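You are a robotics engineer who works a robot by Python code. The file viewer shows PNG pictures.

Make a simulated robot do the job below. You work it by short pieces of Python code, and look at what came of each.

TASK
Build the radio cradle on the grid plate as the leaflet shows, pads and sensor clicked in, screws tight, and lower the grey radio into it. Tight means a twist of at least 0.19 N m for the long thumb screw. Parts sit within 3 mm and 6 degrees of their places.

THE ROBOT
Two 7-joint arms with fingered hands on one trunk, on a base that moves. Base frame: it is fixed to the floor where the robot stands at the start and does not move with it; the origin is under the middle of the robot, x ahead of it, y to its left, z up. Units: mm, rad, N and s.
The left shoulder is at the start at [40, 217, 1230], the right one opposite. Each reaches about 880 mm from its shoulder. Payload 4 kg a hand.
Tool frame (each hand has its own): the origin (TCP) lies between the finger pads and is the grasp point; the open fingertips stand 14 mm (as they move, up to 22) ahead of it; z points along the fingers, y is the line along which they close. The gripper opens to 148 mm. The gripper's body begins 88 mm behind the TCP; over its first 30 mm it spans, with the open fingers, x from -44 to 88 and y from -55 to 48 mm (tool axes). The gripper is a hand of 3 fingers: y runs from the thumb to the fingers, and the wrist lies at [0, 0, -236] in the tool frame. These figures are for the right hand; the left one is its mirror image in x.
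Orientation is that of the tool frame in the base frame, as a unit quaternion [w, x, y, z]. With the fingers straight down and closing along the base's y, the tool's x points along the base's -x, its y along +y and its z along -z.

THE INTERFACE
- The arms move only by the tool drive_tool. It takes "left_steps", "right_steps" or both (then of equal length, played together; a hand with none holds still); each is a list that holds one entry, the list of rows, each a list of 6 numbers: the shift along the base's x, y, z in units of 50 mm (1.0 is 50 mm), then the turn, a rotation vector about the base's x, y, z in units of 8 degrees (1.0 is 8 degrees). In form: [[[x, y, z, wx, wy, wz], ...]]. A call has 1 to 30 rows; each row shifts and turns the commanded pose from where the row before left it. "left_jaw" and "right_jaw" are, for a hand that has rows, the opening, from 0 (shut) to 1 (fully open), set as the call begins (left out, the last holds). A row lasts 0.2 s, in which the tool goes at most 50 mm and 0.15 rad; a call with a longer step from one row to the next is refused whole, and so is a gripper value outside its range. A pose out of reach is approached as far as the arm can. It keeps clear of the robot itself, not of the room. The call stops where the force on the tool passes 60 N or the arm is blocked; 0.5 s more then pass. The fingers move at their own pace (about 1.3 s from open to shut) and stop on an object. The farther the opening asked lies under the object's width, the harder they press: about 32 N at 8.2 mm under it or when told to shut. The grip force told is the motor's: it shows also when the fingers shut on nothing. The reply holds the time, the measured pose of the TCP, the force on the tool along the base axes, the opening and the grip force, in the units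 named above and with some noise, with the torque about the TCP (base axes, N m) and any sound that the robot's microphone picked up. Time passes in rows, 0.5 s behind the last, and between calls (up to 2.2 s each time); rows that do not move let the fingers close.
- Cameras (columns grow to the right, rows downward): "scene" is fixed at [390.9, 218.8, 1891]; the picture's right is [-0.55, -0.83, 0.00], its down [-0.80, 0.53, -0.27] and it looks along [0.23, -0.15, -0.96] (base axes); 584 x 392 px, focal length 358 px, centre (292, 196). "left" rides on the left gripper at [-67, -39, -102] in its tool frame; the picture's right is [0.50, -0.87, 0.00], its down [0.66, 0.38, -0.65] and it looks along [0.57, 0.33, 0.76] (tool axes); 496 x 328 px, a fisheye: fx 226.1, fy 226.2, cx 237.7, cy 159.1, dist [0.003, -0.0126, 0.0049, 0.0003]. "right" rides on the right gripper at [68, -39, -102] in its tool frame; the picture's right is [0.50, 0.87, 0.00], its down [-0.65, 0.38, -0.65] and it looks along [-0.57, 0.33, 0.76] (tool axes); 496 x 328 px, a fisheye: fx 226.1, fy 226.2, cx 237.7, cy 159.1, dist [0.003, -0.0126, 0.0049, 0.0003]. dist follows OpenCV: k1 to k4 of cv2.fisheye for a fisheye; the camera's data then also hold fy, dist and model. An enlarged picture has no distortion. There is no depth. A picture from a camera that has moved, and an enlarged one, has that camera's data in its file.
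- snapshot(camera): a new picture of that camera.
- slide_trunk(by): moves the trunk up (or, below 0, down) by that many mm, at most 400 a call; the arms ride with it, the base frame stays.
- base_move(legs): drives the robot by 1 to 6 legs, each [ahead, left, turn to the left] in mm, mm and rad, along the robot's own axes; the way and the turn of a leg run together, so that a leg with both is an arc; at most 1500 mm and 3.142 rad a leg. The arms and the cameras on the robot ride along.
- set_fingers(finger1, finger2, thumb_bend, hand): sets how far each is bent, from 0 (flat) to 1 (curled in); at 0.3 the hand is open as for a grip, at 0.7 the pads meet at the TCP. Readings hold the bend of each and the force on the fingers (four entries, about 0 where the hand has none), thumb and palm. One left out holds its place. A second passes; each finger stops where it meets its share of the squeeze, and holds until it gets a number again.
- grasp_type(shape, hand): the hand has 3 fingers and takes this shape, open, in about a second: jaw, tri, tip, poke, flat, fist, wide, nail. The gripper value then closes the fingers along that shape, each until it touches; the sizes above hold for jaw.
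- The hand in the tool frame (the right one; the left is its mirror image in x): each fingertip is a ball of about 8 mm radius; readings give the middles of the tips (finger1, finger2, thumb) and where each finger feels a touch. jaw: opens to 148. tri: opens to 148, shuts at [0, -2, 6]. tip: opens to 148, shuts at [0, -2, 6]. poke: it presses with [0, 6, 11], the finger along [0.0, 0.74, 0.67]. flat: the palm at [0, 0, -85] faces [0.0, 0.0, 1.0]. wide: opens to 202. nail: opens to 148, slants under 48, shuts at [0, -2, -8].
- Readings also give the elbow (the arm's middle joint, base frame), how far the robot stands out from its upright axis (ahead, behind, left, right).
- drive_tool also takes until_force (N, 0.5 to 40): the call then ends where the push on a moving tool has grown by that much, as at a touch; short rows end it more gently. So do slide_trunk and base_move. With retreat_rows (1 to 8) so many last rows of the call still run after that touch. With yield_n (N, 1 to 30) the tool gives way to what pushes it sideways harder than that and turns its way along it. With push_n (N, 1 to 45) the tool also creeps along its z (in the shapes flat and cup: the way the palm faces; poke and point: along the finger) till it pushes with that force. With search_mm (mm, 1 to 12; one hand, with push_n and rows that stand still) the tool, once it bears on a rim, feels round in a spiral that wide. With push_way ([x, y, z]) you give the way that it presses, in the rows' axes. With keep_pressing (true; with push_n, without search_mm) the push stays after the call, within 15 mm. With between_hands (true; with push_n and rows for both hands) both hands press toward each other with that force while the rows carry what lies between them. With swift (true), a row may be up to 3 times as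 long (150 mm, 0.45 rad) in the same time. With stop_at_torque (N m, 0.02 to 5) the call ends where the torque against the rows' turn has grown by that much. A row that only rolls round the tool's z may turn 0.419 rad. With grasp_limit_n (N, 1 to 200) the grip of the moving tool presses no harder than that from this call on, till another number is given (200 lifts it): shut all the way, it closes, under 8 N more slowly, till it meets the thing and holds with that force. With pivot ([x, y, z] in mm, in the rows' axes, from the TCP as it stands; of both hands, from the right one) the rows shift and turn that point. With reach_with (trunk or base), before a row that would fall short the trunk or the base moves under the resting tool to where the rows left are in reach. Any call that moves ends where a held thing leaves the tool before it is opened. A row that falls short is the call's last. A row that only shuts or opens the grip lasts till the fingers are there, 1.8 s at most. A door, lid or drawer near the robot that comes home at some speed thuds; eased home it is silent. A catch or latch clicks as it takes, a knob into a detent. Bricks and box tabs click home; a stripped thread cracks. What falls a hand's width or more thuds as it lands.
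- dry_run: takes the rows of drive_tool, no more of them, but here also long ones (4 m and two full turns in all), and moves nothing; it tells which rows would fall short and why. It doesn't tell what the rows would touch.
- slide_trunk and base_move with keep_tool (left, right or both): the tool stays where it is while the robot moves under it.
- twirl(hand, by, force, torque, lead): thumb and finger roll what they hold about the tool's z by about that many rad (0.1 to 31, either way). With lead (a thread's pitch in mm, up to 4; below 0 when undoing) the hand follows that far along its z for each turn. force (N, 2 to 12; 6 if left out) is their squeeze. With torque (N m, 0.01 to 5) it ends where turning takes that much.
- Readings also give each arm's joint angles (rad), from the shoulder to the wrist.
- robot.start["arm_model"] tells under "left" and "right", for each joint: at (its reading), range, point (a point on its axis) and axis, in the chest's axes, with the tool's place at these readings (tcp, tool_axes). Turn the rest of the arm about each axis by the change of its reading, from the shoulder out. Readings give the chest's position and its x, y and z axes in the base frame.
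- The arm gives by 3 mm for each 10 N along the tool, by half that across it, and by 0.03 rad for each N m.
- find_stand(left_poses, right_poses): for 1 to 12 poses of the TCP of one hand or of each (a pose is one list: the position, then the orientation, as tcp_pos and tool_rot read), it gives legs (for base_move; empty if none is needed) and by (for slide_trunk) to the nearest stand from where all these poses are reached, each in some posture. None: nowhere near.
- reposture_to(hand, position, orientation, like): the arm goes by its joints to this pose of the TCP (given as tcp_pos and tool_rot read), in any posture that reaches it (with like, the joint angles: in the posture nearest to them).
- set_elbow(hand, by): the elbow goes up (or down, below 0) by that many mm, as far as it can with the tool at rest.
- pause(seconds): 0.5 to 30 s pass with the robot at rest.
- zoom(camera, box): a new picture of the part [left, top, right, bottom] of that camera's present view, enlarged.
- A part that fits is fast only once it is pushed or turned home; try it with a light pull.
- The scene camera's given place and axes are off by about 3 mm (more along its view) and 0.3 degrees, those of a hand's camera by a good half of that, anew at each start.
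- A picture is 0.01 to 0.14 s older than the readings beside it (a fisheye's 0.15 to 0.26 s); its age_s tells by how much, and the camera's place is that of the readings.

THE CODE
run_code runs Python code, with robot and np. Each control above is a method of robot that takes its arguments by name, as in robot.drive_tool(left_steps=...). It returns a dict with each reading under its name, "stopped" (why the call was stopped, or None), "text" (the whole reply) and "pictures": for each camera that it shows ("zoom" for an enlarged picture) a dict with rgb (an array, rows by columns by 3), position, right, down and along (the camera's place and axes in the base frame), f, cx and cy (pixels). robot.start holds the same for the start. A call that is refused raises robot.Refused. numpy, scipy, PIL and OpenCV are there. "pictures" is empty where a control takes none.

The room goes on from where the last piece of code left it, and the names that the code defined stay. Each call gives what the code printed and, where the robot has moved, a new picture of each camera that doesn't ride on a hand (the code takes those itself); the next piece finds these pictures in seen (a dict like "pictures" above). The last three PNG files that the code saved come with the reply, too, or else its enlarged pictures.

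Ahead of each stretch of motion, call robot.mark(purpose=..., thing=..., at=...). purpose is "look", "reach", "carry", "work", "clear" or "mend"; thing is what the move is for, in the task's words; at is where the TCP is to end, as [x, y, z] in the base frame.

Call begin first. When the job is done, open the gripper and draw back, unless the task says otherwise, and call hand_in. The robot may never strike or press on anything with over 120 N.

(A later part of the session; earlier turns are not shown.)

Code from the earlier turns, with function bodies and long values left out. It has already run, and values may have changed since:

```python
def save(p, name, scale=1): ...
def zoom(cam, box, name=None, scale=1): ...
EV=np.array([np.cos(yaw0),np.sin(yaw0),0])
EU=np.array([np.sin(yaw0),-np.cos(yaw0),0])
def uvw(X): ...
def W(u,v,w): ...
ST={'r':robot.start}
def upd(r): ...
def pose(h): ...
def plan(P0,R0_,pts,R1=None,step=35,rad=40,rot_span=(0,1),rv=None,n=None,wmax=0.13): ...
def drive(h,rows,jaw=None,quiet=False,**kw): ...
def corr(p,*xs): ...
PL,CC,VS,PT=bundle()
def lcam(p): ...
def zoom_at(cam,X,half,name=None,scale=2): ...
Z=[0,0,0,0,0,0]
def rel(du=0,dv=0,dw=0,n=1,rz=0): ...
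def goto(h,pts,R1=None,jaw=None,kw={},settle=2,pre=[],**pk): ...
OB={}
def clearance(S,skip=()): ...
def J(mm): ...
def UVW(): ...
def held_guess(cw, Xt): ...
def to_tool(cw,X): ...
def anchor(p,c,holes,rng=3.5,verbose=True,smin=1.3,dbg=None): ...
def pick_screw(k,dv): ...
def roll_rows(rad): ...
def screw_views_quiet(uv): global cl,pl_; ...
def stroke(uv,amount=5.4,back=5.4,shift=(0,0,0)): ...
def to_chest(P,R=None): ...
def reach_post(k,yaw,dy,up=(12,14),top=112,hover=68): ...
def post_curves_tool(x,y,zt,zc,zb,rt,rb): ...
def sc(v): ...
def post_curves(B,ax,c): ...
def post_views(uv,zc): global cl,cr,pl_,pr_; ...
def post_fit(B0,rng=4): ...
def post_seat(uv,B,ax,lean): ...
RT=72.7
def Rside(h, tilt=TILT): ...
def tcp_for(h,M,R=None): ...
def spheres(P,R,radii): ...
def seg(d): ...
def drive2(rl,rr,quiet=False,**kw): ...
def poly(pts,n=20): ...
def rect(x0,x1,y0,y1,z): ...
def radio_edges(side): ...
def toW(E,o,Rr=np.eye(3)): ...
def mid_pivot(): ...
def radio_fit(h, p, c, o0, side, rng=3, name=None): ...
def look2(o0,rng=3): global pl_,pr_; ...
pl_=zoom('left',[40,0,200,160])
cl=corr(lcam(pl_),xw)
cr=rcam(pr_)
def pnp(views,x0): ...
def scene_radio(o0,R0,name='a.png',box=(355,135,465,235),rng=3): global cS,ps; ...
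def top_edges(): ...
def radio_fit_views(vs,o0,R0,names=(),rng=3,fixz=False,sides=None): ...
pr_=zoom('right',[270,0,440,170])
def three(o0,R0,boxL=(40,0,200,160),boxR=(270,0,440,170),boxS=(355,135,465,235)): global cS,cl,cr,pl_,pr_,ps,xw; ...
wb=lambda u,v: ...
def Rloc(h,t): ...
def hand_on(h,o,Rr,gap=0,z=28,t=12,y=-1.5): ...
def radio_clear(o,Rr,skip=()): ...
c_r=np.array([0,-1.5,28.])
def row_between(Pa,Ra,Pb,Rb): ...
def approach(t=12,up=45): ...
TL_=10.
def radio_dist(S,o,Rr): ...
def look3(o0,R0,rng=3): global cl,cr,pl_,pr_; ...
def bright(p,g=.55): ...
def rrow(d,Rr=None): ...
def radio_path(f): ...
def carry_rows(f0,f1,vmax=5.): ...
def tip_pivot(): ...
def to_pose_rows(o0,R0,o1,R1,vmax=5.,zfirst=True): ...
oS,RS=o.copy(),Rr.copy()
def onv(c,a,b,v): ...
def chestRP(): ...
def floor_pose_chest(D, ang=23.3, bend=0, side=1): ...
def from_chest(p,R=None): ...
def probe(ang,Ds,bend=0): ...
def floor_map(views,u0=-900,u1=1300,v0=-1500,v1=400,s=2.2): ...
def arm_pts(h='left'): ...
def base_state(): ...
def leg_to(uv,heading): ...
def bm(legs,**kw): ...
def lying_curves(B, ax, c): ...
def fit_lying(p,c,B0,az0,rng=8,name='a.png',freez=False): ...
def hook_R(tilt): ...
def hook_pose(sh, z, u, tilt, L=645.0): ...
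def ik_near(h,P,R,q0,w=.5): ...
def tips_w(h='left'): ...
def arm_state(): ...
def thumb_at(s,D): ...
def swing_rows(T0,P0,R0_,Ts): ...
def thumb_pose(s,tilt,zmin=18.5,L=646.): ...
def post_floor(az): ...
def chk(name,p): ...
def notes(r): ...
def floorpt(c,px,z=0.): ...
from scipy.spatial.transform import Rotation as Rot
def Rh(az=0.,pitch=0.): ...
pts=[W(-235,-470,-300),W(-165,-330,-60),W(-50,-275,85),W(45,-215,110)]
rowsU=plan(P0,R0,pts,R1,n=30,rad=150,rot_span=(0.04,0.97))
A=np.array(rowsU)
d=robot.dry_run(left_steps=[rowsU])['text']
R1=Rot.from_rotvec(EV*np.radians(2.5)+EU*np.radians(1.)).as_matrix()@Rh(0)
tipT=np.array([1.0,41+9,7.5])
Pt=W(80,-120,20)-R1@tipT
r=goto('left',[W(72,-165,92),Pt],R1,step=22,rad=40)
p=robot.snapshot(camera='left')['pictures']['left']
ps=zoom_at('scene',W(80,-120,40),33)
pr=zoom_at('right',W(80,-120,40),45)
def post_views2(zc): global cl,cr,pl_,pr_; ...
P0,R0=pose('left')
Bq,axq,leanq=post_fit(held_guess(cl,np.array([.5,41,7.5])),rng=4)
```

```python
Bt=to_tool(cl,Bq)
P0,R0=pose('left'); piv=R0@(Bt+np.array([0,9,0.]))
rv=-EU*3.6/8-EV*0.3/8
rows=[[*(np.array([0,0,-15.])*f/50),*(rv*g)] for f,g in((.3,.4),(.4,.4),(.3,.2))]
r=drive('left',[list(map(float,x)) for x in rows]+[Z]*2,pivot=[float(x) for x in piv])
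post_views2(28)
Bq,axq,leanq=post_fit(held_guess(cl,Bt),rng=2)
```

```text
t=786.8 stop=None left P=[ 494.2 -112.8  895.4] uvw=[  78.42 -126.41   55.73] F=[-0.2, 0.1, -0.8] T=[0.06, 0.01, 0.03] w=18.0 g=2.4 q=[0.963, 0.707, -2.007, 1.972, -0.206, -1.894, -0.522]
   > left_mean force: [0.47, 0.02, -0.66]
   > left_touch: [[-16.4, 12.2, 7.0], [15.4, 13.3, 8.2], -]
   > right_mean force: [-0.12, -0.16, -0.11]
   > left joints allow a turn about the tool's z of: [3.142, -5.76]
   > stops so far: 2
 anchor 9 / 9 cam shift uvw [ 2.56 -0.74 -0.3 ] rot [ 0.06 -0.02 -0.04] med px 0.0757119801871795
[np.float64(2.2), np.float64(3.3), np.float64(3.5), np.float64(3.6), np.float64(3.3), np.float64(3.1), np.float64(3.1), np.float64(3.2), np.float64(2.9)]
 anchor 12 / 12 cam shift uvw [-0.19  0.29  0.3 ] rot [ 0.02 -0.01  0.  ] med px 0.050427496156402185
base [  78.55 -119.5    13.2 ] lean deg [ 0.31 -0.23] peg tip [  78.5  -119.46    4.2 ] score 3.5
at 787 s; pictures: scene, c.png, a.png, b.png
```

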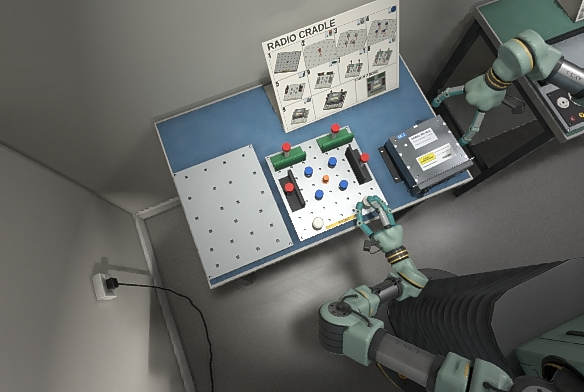

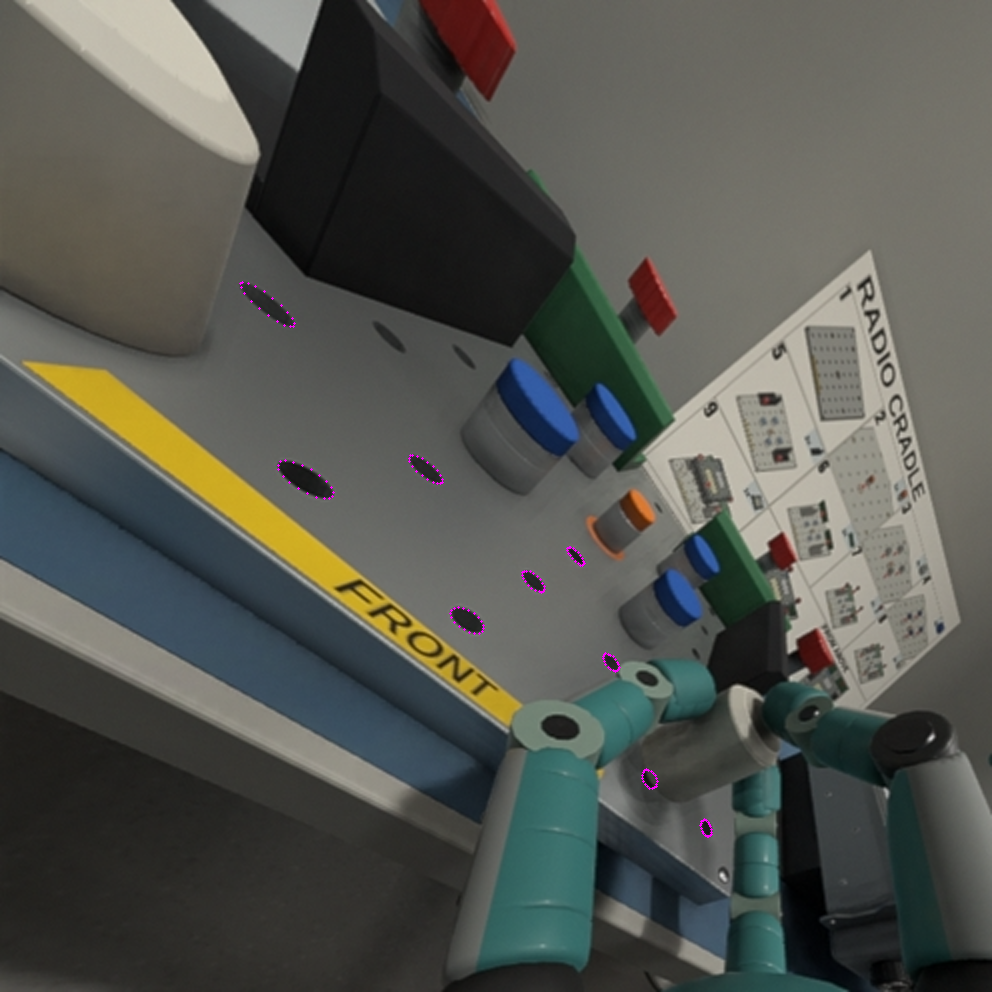

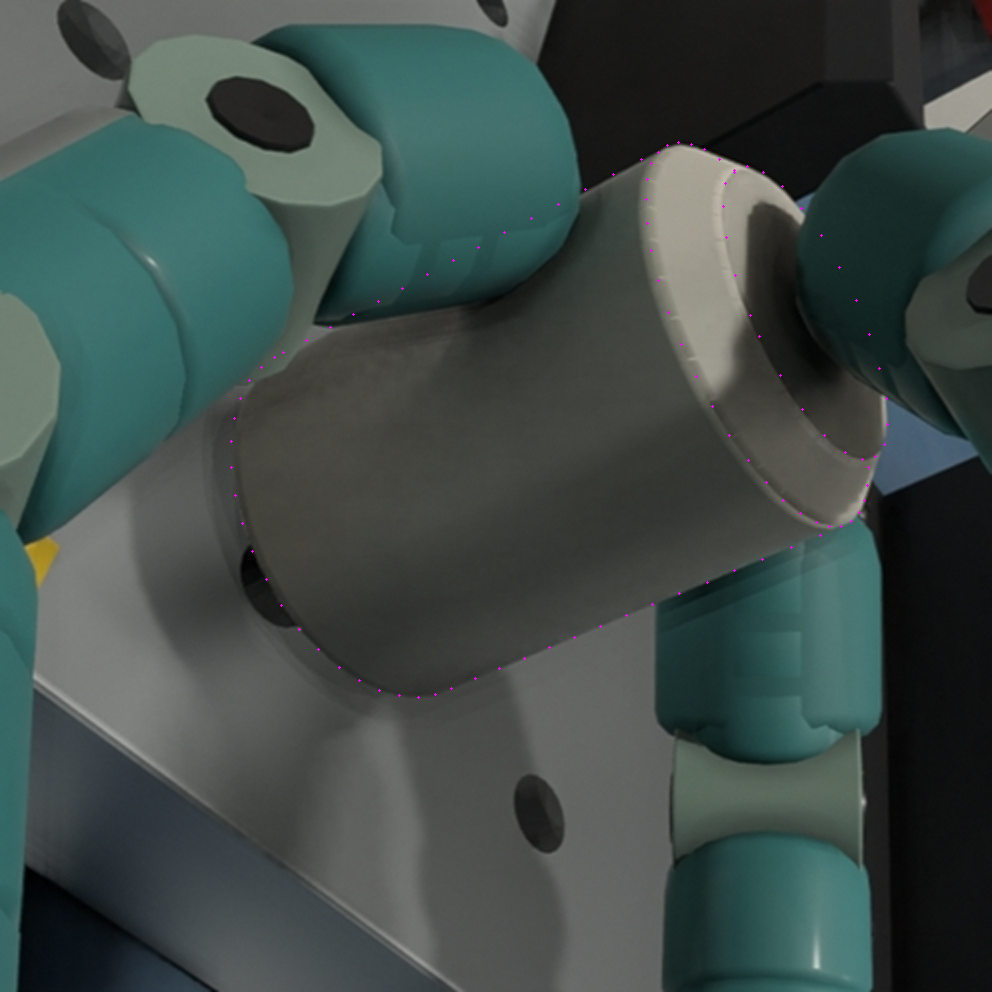

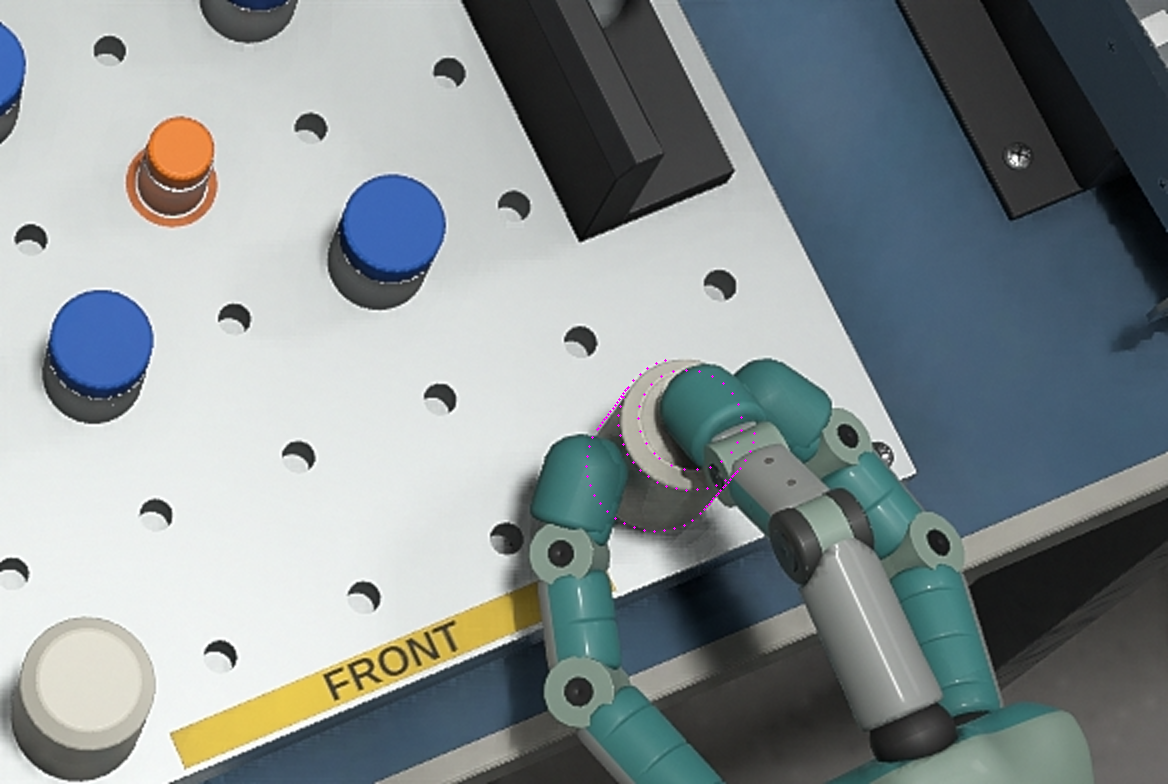

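```python
import io,contextlib
e=np.array([80,-120.])-uvw(Bq-axq*9)[:2]
r=drive('left',rel(e[0],e[1],-1.5)+[Z],quiet=True)
post_views2(26)
Bq,axq,leanq=post_fit(held_guess(cl,Bt),rng=2)
e=np.array([80,-120.])-uvw(Bq-axq*9)[:2]; print('e',e)
assert np.hypot(*e)<1.5
e=e*.8 if np.hypot(*e)>.45 else e*0
robot.mark(purpose='work',thing='cream post',at=W(80,-127,42).tolist())
r=drive('left',rel(e[0],e[1],-1)+rel(0,0,-15,8),until_force=6)
print(notes(r),r['left_finger forces'],r['left_touch'])
post_views2(22)
Bq,axq,leanq=post_fit(held_guess(cl,Bt),rng=2)
save(pl_,'c.png',1)
```

```text
anchor 8 / 9 cam shift uvw [ 2.22 -1.69 -0.3 ] rot [ 0.05 -0.04  0.01] med px 0.0730387578563807
[np.float64(1.1), np.float64(3.3), np.float64(3.5), np.float64(3.6), np.float64(3.3), np.float64(3.2), np.float64(3.1), np.float64(3.2), np.float64(2.9)]
 anchor 12 / 12 cam shift uvw [-0.26  0.32  0.5 ] rot [ 0.02 -0.01  0.  ] med px 0.05754662430162227
base [  80.95 -120.19   11.1 ] lean deg [ 0.1  -0.41] peg tip [  80.93 -120.13    2.1 ] score 3.58
e [-0.93  0.13]
t=789.9 stop=None left P=[ 494.5 -113.9  879.1] uvw=[  79.45 -125.91   39.43] F=[-0.6, 0.9, 4.3] T=[-0.02, -0.07, 0.01] w=18.0 g=3.7 q=[0.949, 0.681, -2.028, 1.916, -0.216, -1.902, -0.48]
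   > left_touch: [[-17.3, 9.1, 6.9], [15.4, 10.9, 6.8], [0.3, -7.6, 7.0]]
   > left joints allow a turn about the tool's z of: [3.142, -5.76]
   > stops so far: 2
[] [2.6, 2.3, 0.1, 0.0, 3.1, 0.0] [[-17.3, 9.1, 6.9], [15.4, 10.9, 6.8], [0.3, -7.6, 7.0]]
 anchor 8 / 9 cam shift uvw [ 1.66 -0.56 -0.74] rot [ 0.06 -0.02 -0.07] med px 0.05334245260510784
[np.float64(0.9), np.float64(3.2), np.float64(3.5), np.float64(3.6), np.float64(3.3), np.float64(3.1), np.float64(3.0), np.float64(3.1), np.float64(2.8)]
 anchor 12 / 12 cam shift uvw [-0.14  0.34  0.37] rot [ 0.02 -0.01 -0.  ] med px 0.0575179962305441
base [  80.37 -119.77    0.44] lean deg [0.08 0.09] peg tip [  80.36 -119.79   -8.56] score 3.75
at 790 s; pictures: scene, a.png, b.png, c.png
```

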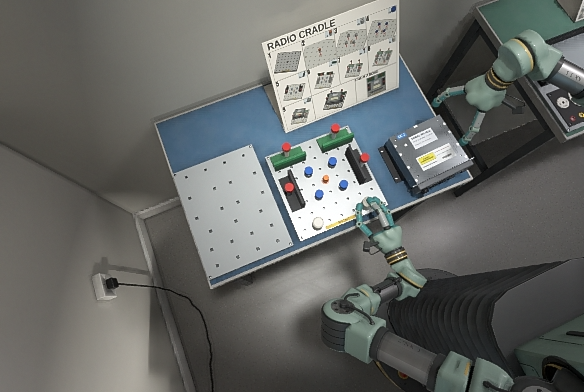

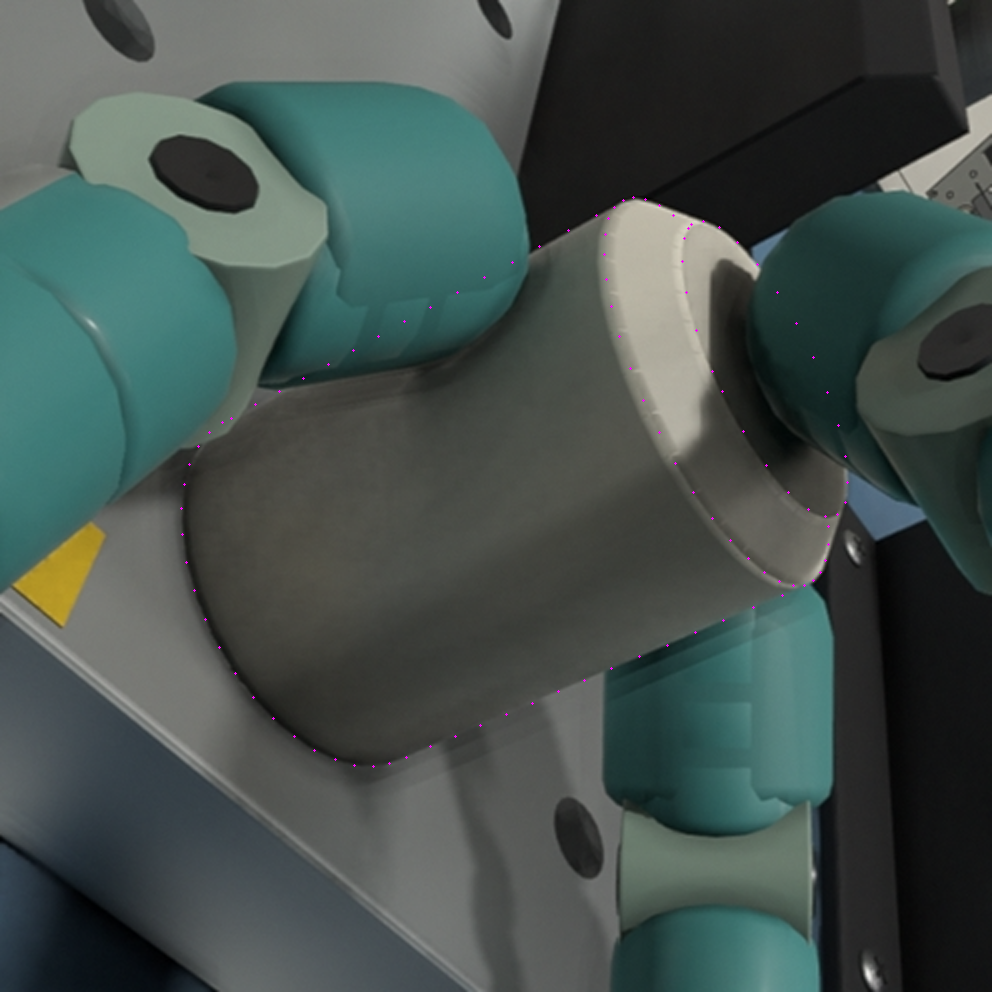

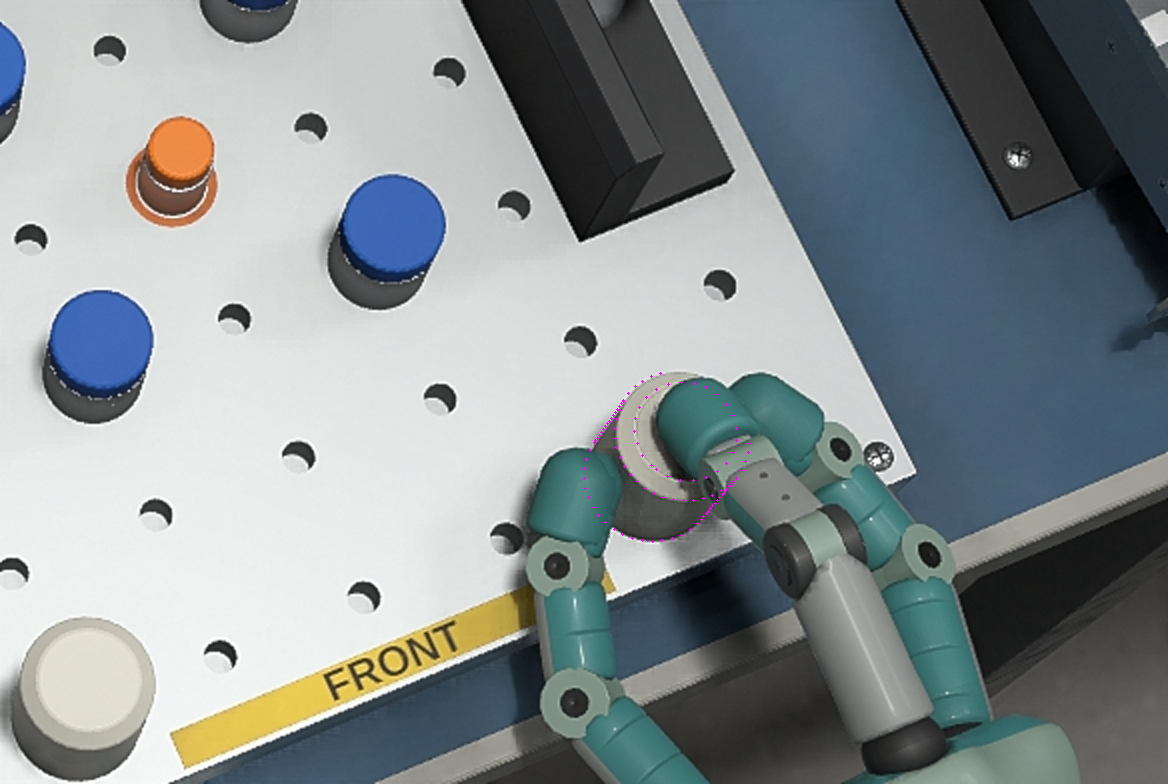

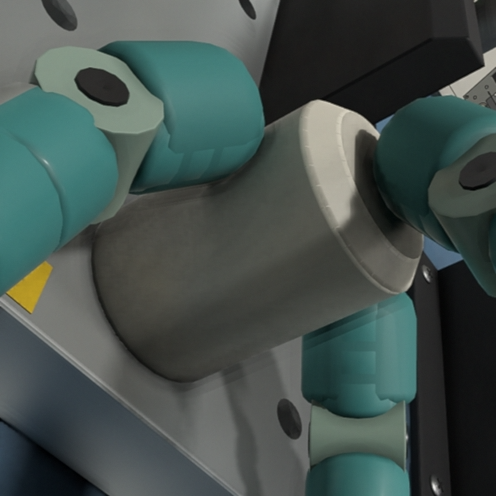

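```python
print(c_r,TL_,RT,oS,Rot.from_matrix(RS).as_euler('ZYX',degrees=True))
```

```text
[ 0.  -1.5 28. ] 10.0 72.7 [312.69 -46.62  13.5 ] [3.16 0.   0.  ]
at 790 s; pictures: none, as the robot has not moved
```

```python
oS,RS=scene_radio(oS,RS,box=(370,110,480,200))
OB['post1']=[('c',80,-120,16.6,45.6)]
OB.pop('radio',None)
OB['stand']=[('b',300,-25,0,-74,74,-64,64,13.5)]
oF=np.array([0,0,34.])
for RT in (72.7,77.5):
  for t in (7,10):
    for rth in (15,22,30):
        a=[clearance(spheres(*hand_on('left',oS,RS,g,z,t,0.),(RT,RT,rth))) for g,z in((8,27),(8,45),(0,27),(0,50))]
        b=[clearance(spheres(*hand_on('left',oF,np.eye(3),g,z,t,0.),(RT,RT,rth))) for g,z in((0,27),(5,27),(5,50))]
        print(RT,t,rth,'pick',[(float(x),k) for x,k in a],'final',[(float(x),k) for x,k in b])
    print('  right final',[clearance(spheres(*hand_on('right',oF,np.eye(3),g,z,t,0.),(RT,RT,RT))) for g,z in((0,27),(5,27))],'finger vs radio',[radio_dist(spheres(*hand_on('right',oF,np.eye(3),0,27,t,0.),(RT,RT,RT))[k:18],oF,np.eye(3)) for k in(0,3,6,11)])
RT=77.5
```

```text
radio origin [312.7 -46.4  13.5] yaw,pitch,roll [2.93 0.   0.  ] score 3.04
72.7 7 15 pick [(8.2, 'blk2'), (20.2, 'blk2'), (14.4, 'blk2'), (29.5, 'blk2')] final [(-0.7, 'blk1'), (-0.7, 'blk1'), (12.3, 'scr3')]
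72.7 7 22 pick [(6.2, 'blk2'), (17.0, 'blk2'), (12.6, 'blk2'), (26.3, 'blk2')] final [(-0.7, 'blk1'), (-0.7, 'blk1'), (17.9, 'blk1')]
72.7 7 30 pick [(3.3, 'blk2'), (12.3, 'blk2'), (10.0, 'blk2'), (21.8, 'blk2')] final [(-0.7, 'blk1'), (-0.7, 'blk1'), (17.9, 'blk1')]
  right final [(np.float64(-0.7), 'blk2'), (np.float64(-0.7), 'blk2')] finger vs radio [-2.9, -1.9, -1.2, 19.5]
72.7 10 15 pick [(3.7, 'blk2'), (16.4, 'blk2'), (10.5, 'blk2'), (25.6, 'blk2')] final [(-0.7, 'blk1'), (-0.7, 'blk1'), (11.9, 'scr3')]
72.7 10 22 pick [(2.2, 'blk2'), (13.7, 'blk2'), (8.3, 'blk2'), (22.9, 'blk2')] final [(-0.7, 'blk1'), (-0.7, 'blk1'), (17.9, 'blk1')]
72.7 10 30 pick [(-0.6, 'blk2'), (9.5, 'blk2'), (6.2, 'blk2'), (18.8, 'blk2')] final [(-0.7, 'blk1'), (-0.7, 'blk1'), (17.9, 'blk1')]
  right final [(np.float64(-0.7), 'blk2'), (np.float64(-0.7), 'blk2')] finger vs radio [-2.9, -1.2, -0.1, 20.5]
77.5 7 15 pick [(6.4, 'blk2'), (18.4, 'blk2'), (12.3, 'blk2'), (27.5, 'blk2')] final [(3.3, 'blk1'), (3.3, 'blk1'), (14.7, 'scr3')]
77.5 7 22 pick [(4.1, 'blk2'), (15.0, 'blk2'), (10.6, 'blk2'), (24.3, 'blk2')] final [(3.3, 'blk1'), (3.3, 'blk1'), (19.4, 'blk1')]
77.5 7 30 pick [(1.1, 'blk2'), (10.2, 'blk2'), (7.9, 'blk2'), (19.6, 'blk2')] final [(3.3, 'blk1'), (3.3, 'blk1'), (19.4, 'blk1')]
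  right final [(np.float64(3.3), 'blk2'), (np.float64(3.3), 'blk2')] finger vs radio [-2.9, -1.4, -0.3, 20.8]
77.5 10 15 pick [(1.7, 'blk2'), (14.4, 'blk2'), (8.2, 'blk2'), (23.7, 'blk2')] final [(3.3, 'blk1'), (3.3, 'blk1'), (14.3, 'scr3')]
77.5 10 22 pick [(0.3, 'blk2'), (11.5, 'blk2'), (6.1, 'blk2'), (20.9, 'blk2')] final [(3.3, 'blk1'), (3.3, 'blk1'), (19.4, 'blk1')]
77.5 10 30 pick [(-2.7, 'blk2'), (7.4, 'blk2'), (4.1, 'blk2'), (16.7, 'blk2')] final [(3.3, 'blk1'), (3.3, 'blk1'), (19.4, 'blk1')]
  right final [(np.float64(3.3), 'blk2'), (np.float64(3.3), 'blk2')] finger vs radio [-2.9, -0.7, 0.8, 21.9]
at 790 s; pictures: a.png
```

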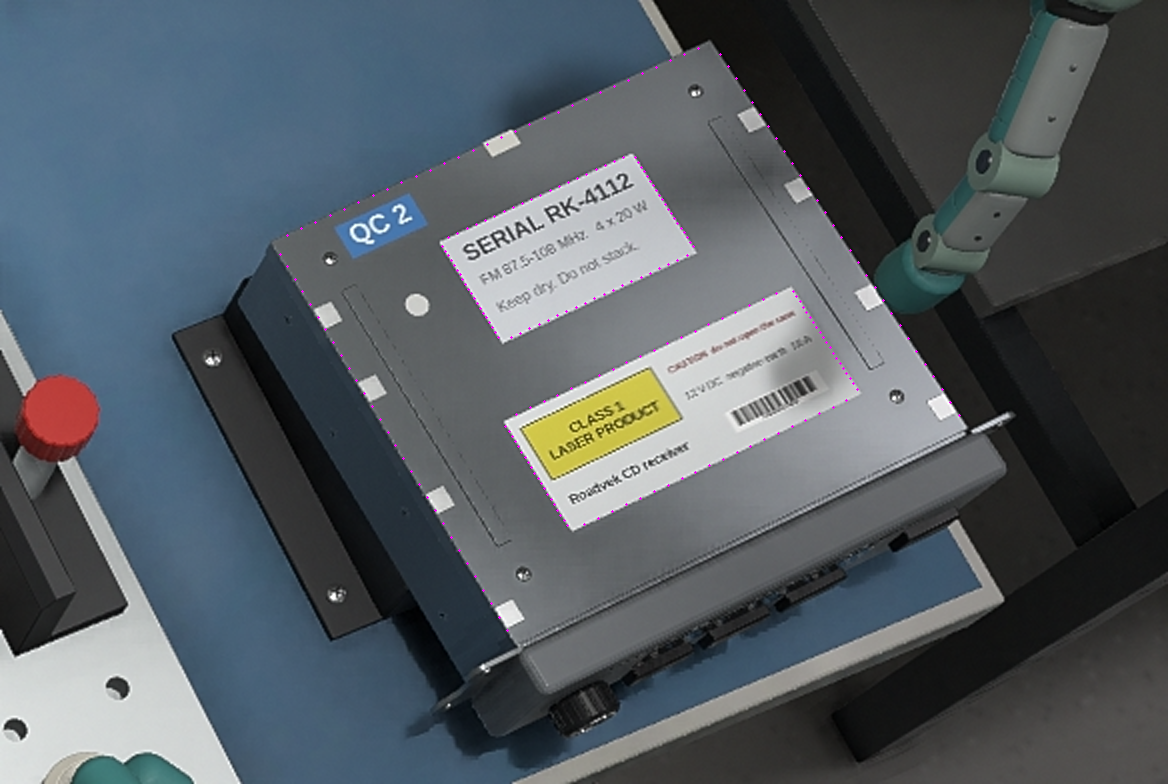

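```python
robot.mark(purpose='clear',thing='cream post',at=W(82,-132,100).tolist())
r=drive('left',rel(0,0,2)+rel(0,-1,6)+rel(0,-2,16)+rel(1,-3,22)+rel(2,0,16),jaw=0.38,grasp_limit_n=200)
print(notes(r),r['left_finger forces'],r['left_fingertips'])
TL_=10.
HL=hand_on('left',oS,RS,7,78,TL_,0.); HR=hand_on('right',oS,RS,8,78,TL_,0.)
PL,RL=pose('left'); PR_,RR_2=pose('right')
print(uvw(HL[0]),uvw(HR[0]),np.degrees(np.linalg.norm(Rot.from_matrix(HL[1]@RL.T).as_rotvec())),np.degrees(np.linalg.norm(Rot.from_matrix(HR[1]@RR_2.T).as_rotvec())))
rowsL=plan(PL,RL,[W(100,-125,160),W(165,-62,165),HL[0]],HL[1],rad=45,n=20,rot_span=(0.03,.85))
rowsR=[Z]*8+plan(PR_,RR_2,[W(*uvw(HR[0])[:2],150),HR[0]],HR[1],rad=35,n=12)
A=np.array(rowsL); print(np.linalg.norm(A[:,:3],axis=1).max()*50,np.linalg.norm(A[:,3:],axis=1).max()*np.radians(8))
def sweep(h,rows,rad):
    P,R=pose(h); w1=(1e9,); w2=1e9; q=np.array(ST['r'][h+'_joint angles'])
    for rw in rows:
        P=P+np.array(rw[:3])*50; R=Rot.from_rotvec(np.array(rw[3:])*np.radians(8)).as_matrix()@R
        S=spheres(P,R,rad); w1=min(w1,clearance(S)); w2=min(w2,radio_dist(S,oS,RS)); q,e=ik_near(h,P,R,q)
    return w1,w2,q.round(2),round(e,1)
print(sweep('left',rowsL,(RT,RT,RT)),sweep('right',rowsR,(RT,RT,RT)))
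print(robot.dry_run(left_steps=[rowsL],right_steps=[rowsR])['text'])
pz=zoom_at('scene',W(80,-120,20),33); save(pz,'a.png',1)
```

```text
t=791.4 stop=None left P=[ 487.6 -117.4  940. ] uvw=[  84.19 -132.02  100.33] F=[-0.3, 0.0, 0.3] T=[0.0, 0.0, 0.02] w=57.9 g=0.1 q=[1.026, 0.742, -1.988, 2.131, -0.119, -1.96, -0.595]
   > left joints allow a turn about the tool's z of: [3.142, -5.76]
   > stops so far: 2
[] [0.0, 0.0, 0.1, 0.0, 0.1, 0.1] [[-31.9, 18.1, 5.6], [32.2, 18.0, 6.0], [0.4, -35.5, 5.4]]
[169.48 -53.71  90.68] [456.9  -38.97  90.68] 127.41073977213114 2.391394419936654
12.72766835147101 0.1691531583538514
((np.float64(3.6), 'blk2'), 20.7, array([ 1.04,  0.18, -0.65,  1.19,  1.78, -2.42, -0.  ]), np.float64(0.0)) ((np.float64(79.0), 'stand'), 20.7, array([ 1.33,  0.5 , -1.33,  1.15, -2.24,  1.82,  1.59]), np.float64(0.0))
every row is in reach
left fingertips at the last pose, as now bent (base frame): [[514.0, -230.0, 927.0], [578.0, -239.0, 926.0], [553.0, -182.0, 917.0]]
right fingertips at the last pose, as now bent (base frame): [[452.0, -455.0, 931.0], [577.0, -472.0, 931.0], [499.0, -570.0, 912.0]]
at 791 s; pictures: scene, a.png
```

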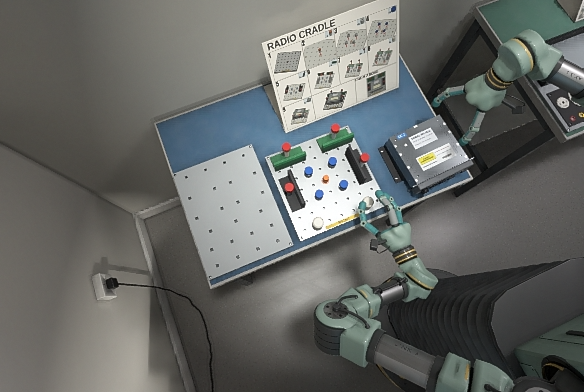

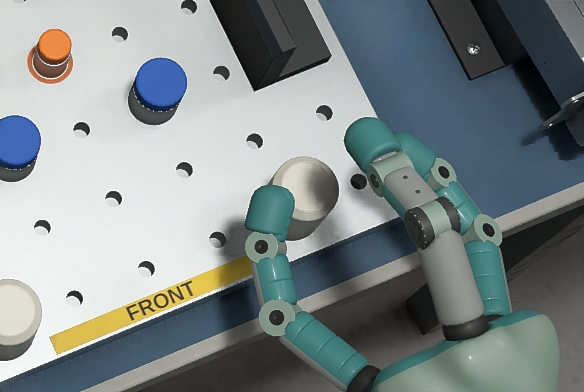

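```python
robot.mark(purpose='reach',thing='grey radio',at=hand_on('left',oS,RS,0,27,TL_,0.)[0].tolist())
r=upd(robot.set_fingers(hand='left',finger1=0.325,finger2=0.325,thumb_bend=0.67))
r=upd(robot.set_fingers(hand='right',finger1=0.325,finger2=0.325,thumb_bend=0.35))
PL,RL=pose('left'); PR_,RR_2=pose('right')
rowsL=plan(PL,RL,[W(100,-122,150),W(165,-62,155),HL[0]],HL[1],rad=45,n=24,rot_span=(0.0,.93))
rowsR=[Z]*12+plan(PR_,RR_2,[W(*uvw(HR[0])[:2],150),HR[0]],HR[1],rad=35,n=12)
A=np.array(rowsL); print(np.linalg.norm(A[:,:3],axis=1).max()*50,np.linalg.norm(A[:,3:],axis=1).max()*np.radians(8))
sw=sweep('left',rowsL,(RT,RT,14)); print(sw); assert sw[0][0]>20 and sw[1]>15
d=robot.dry_run(left_steps=[rowsL],right_steps=[rowsR])['text']; assert 'every row is in reach' in d
r=drive2(rowsL+[Z],rowsR+[Z])
print(r['left_joint angles'],r['right_joint angles'],uvw(np.array(r['left_elbow'])),uvw(np.array(r['right_elbow'])),r['trunk travel left (down, up)'])
res=look3(oS,RS,4.5)
```

```text
9.712983832314416 0.12433574059396299
((np.float64(37.2), 'scr2'), 20.7, array([ 1.02,  0.15, -0.58,  1.19,  1.76, -2.48,  0.01]), np.float64(0.0))
left uvw [169.21 -53.71  90.23] F [ 0.1   0.53 -0.1 ] T [ 0.04 -0.01  0.02] ff [0.1, 0.1, 0.0, 0.0, 0.0, 0.0] tips [[-66.8, 38.6, 6.1], [67.6, 39.4, 5.7], [0.4, -13.4, 5.7]]
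right uvw [458.93 -38.31  89.73] F [0.67 0.23 0.  ] T [-0.01 -0.   -0.01] ff [0.1, 0.0, 0.0, 0.1, 0.0, 0.0] tips [[67.2, 39.0, 6.2], [-67.7, 39.4, 6.7], [0.2, -72.3, 5.9]]
t 799.4 None
   > stops so far: 2
[1.122, 0.278, -0.869, 1.225, 1.871, -2.225, -0.031] [1.34, 0.517, -1.333, 1.182, -2.227, 1.819, 1.602] [ -18.12 -284.94  257.33] [ 644.1  -280.44  322.33] [-402.0, 104.0]
radio origin [311.6 -46.6  14.5] yaw,pitch,roll [ 3.03 -0.62  0.05] score 2.59
   left tips on radio [[-103.1, -66.6, 78.2], [-101.4, 67.8, 77.6]]
radio origin [310.4 -45.9  14.9] yaw,pitch,roll [3.21 0.61 0.33] score 2.6
   right tips on radio [[108.3, -67.4, 77.5], [108.1, 67.5, 75.7]]
at 799 s; pictures: scene, a.png, b.png
```

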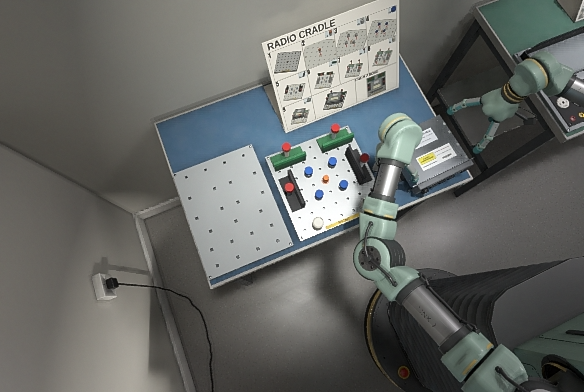

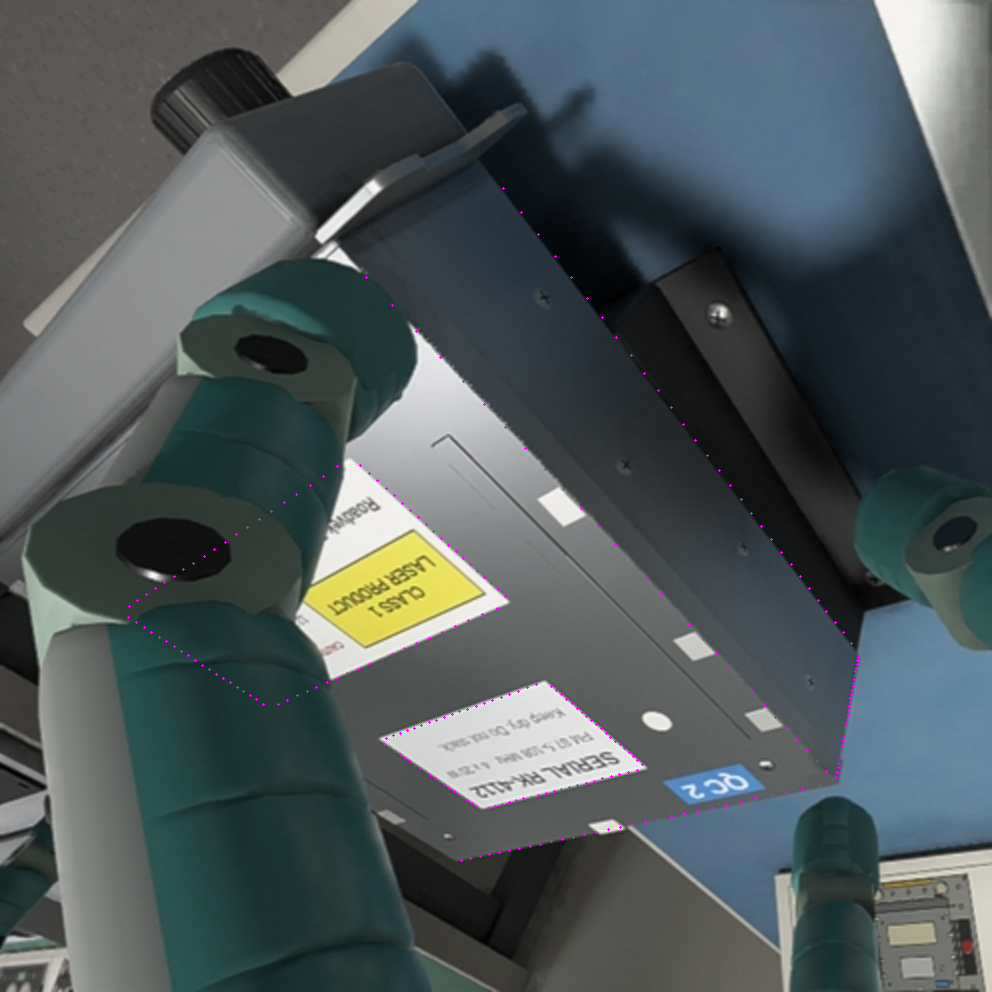

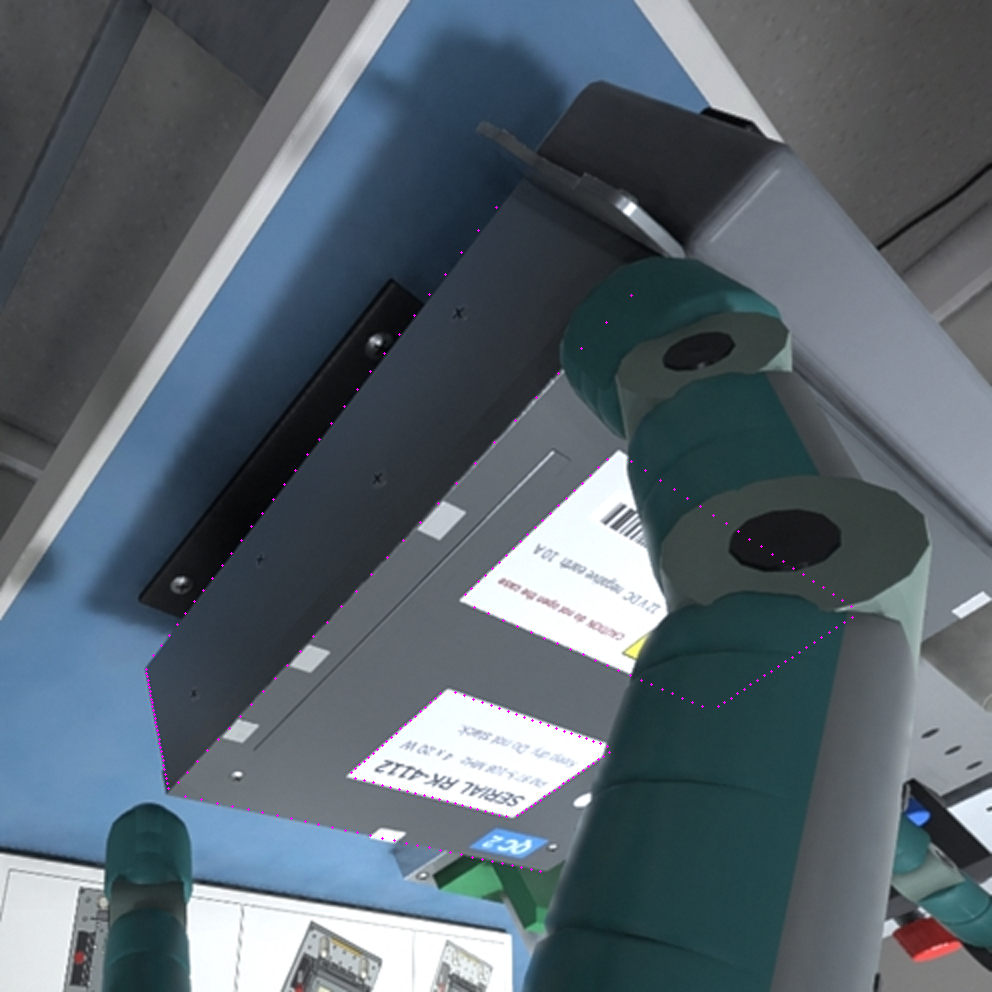

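```python
def rr_(d,rz=0.): return [*((RS@np.array(d,float))@UVW()/50),0,0,rz/8]
rl=[rr_((-.5,0,-10),.3),rr_((0,0,-14),.3),rr_((.5,-.3,-13)),rr_((1,0,-9)),rr_((1.5,0,-4.5)),rr_((1.5,0,0))]
rr=[rr_((-2,.3,-10)),rr_((-2,0,-14)),rr_((-2,0,-12)),rr_((-1.5,0,-9)),rr_((-1.5,0,-4.5)),rr_((-1,0,0))]
r=drive2(rl,rr,until_force=6)
res=look3(oS,RS,3)
```

```text
left uvw [172.11 -53.46  39.23] F [-0.84  0.14  0.5 ] T [ 0.01 -0.01 -0.01] ff [0.0, 0.1, 0.0, 0.1, 0.0, 0.0] tips [[-66.8, 38.6, 6.1], [67.6, 39.4, 5.7], [0.4, -13.4, 5.7]]
right uvw [447.36 -37.99  41.53] F [ 0.94  0.39 -0.4 ] T [-0.01 -0.02 -0.02] ff [0.2, 0.3, 0.2, 0.0, 0.0, 0.0] tips [[67.2, 39.0, 6.2], [-67.7, 39.4, 6.7], [0.2, -72.3, 5.9]]
t 803.0 None
   > right_touch: [-, [-70.7, 46.9, 12.6], -]
   > stops so far: 2
radio origin [312.5 -46.3  14.9] yaw,pitch,roll [ 3.52 -0.58  0.23] score 1.78
   left tips on radio [[-101.8, -65.5, 26.8], [-100.0, 68.8, 26.0]]
radio origin [310.4 -45.8  14.3] yaw,pitch,roll [2.84 0.59 0.51] score 1.83
   right tips on radio [[97.7, -66.1, 29.8], [96.6, 68.8, 27.6]]
at 803 s; pictures: scene, a.png, b.png
```

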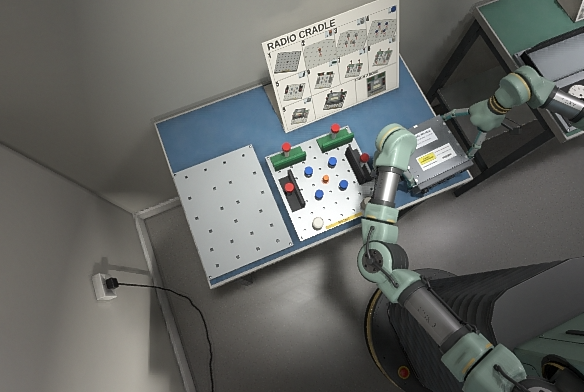

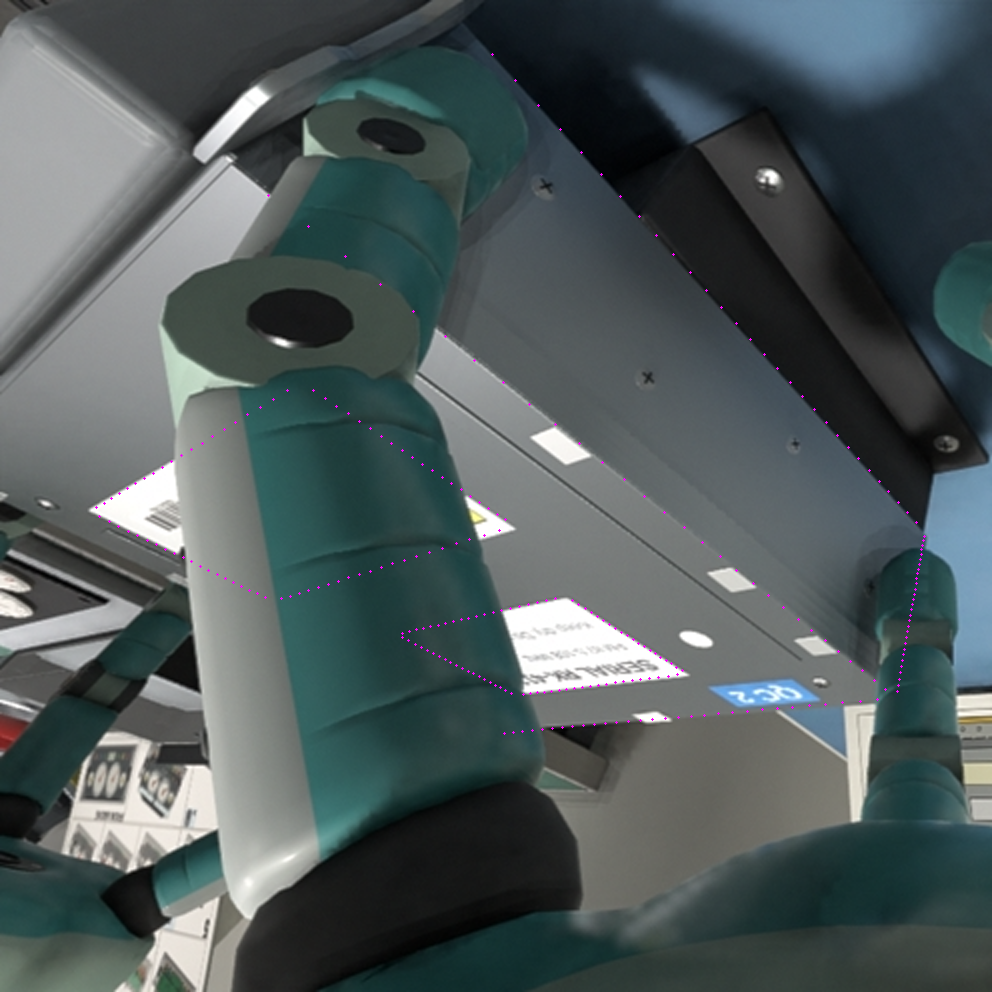

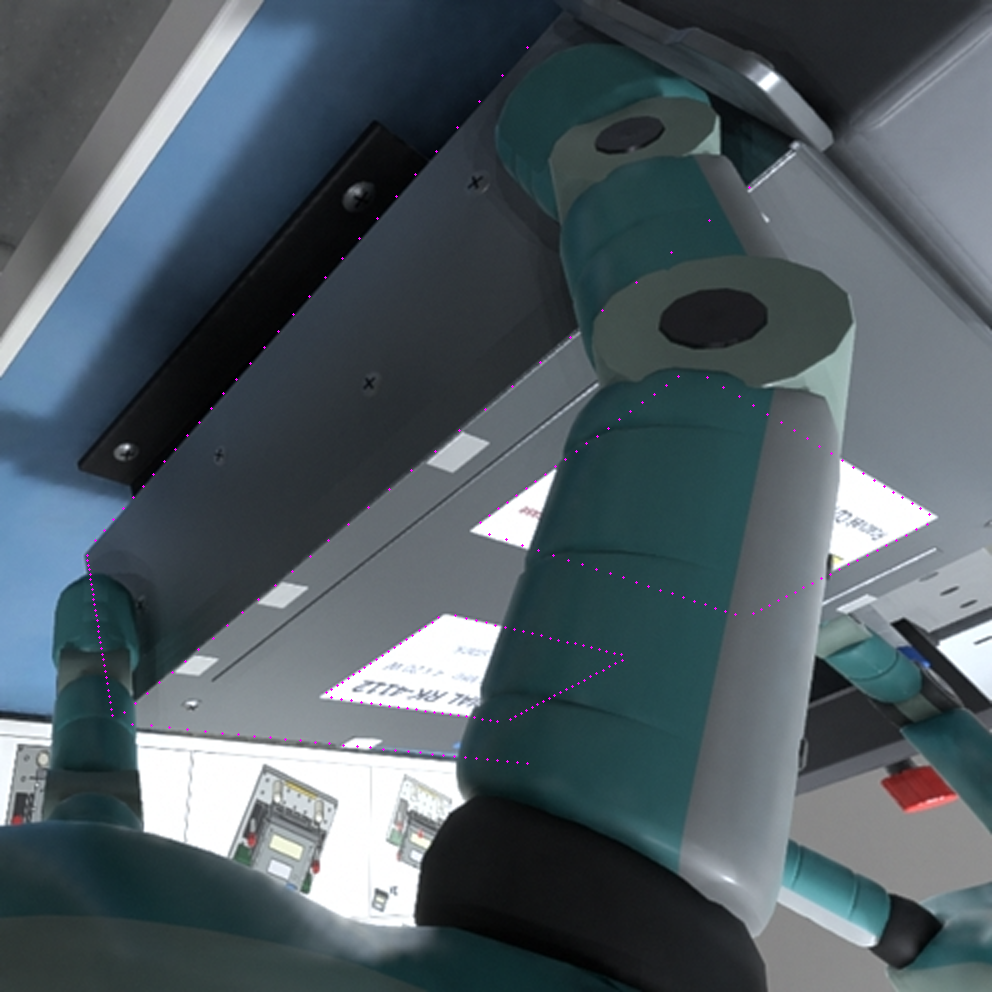

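```python
r=drive2([rr_((2,-.8,0.3),.4),rr_((1.5,0,0))],[rr_((0,-.8,-1.2),-.3),rr_((0,0,0))],quiet=True)
r=drive2([Z]*9,[Z]*9,between_hands=True,push_n=34,pivot=tip_pivot())
print(r['left_touch'],r['right_touch'])
for h in('left','right'): print(h,'tilt',np.degrees(np.arcsin(abs((UVW()@pose(h)[1])[0,2]))).round(2))
res=look3(oS,RS,3)
```

```text
left uvw [172.5  -53.89  38.23] F [-5.91 -0.53 -1.4 ] T [ 0.08  0.1  -0.33] ff [4.8, 0.0, 0.0, 0.0, 0.0, 0.1] tips [[-66.7, 41.7, 3.8], [68.7, 39.9, 5.6], [0.4, -13.4, 5.7]]
right uvw [448.96 -39.41  39.73] F [ 4.68  1.61 -0.6 ] T [-0.   -0.04  0.29] ff [4.7, 0.0, 0.0, 0.2, 0.0, 0.1] tips [[68.3, 40.9, 6.0], [-67.2, 40.3, 5.6], [0.2, -72.3, 5.9]]
t 804.7 stopped in row 2 (left hand): the held thing left the tool; the commanded pose is now the measured one
   > left_mean force: [0.42, 2.87, 0.45]
   > left_touch: [[-69.9, 48.5, 10.8], -, -]
   > right_mean force: [-0.77, -3.91, 0.39]
   > right_touch: [[70.9, 48.0, 13.1], -, -]
   > stops so far: 2
   > stopped in row 2 (left hand): the held thing left the tool; the commanded pose is now the measured one
[[-69.9, 48.5, 10.8], None, None] [[70.9, 48.0, 13.1], None, None]
left tilt 9.71
right tilt 9.68
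radio origin [311.8 -46.6  13.6] yaw,pitch,roll [ 2.97 -0.59  0.21] score 1.75
   left tips on radio [[-97.5, -66.7, 29.7], [-98.9, 68.7, 26.0]]
radio origin [312.1 -44.9  14.3] yaw,pitch,roll [1.96 0.64 1.15] score 1.78
   right tips on radio [[96.8, -67.8, 28.5], [94.6, 67.7, 26.7]]
at 805 s; pictures: scene, a.png, b.png
```

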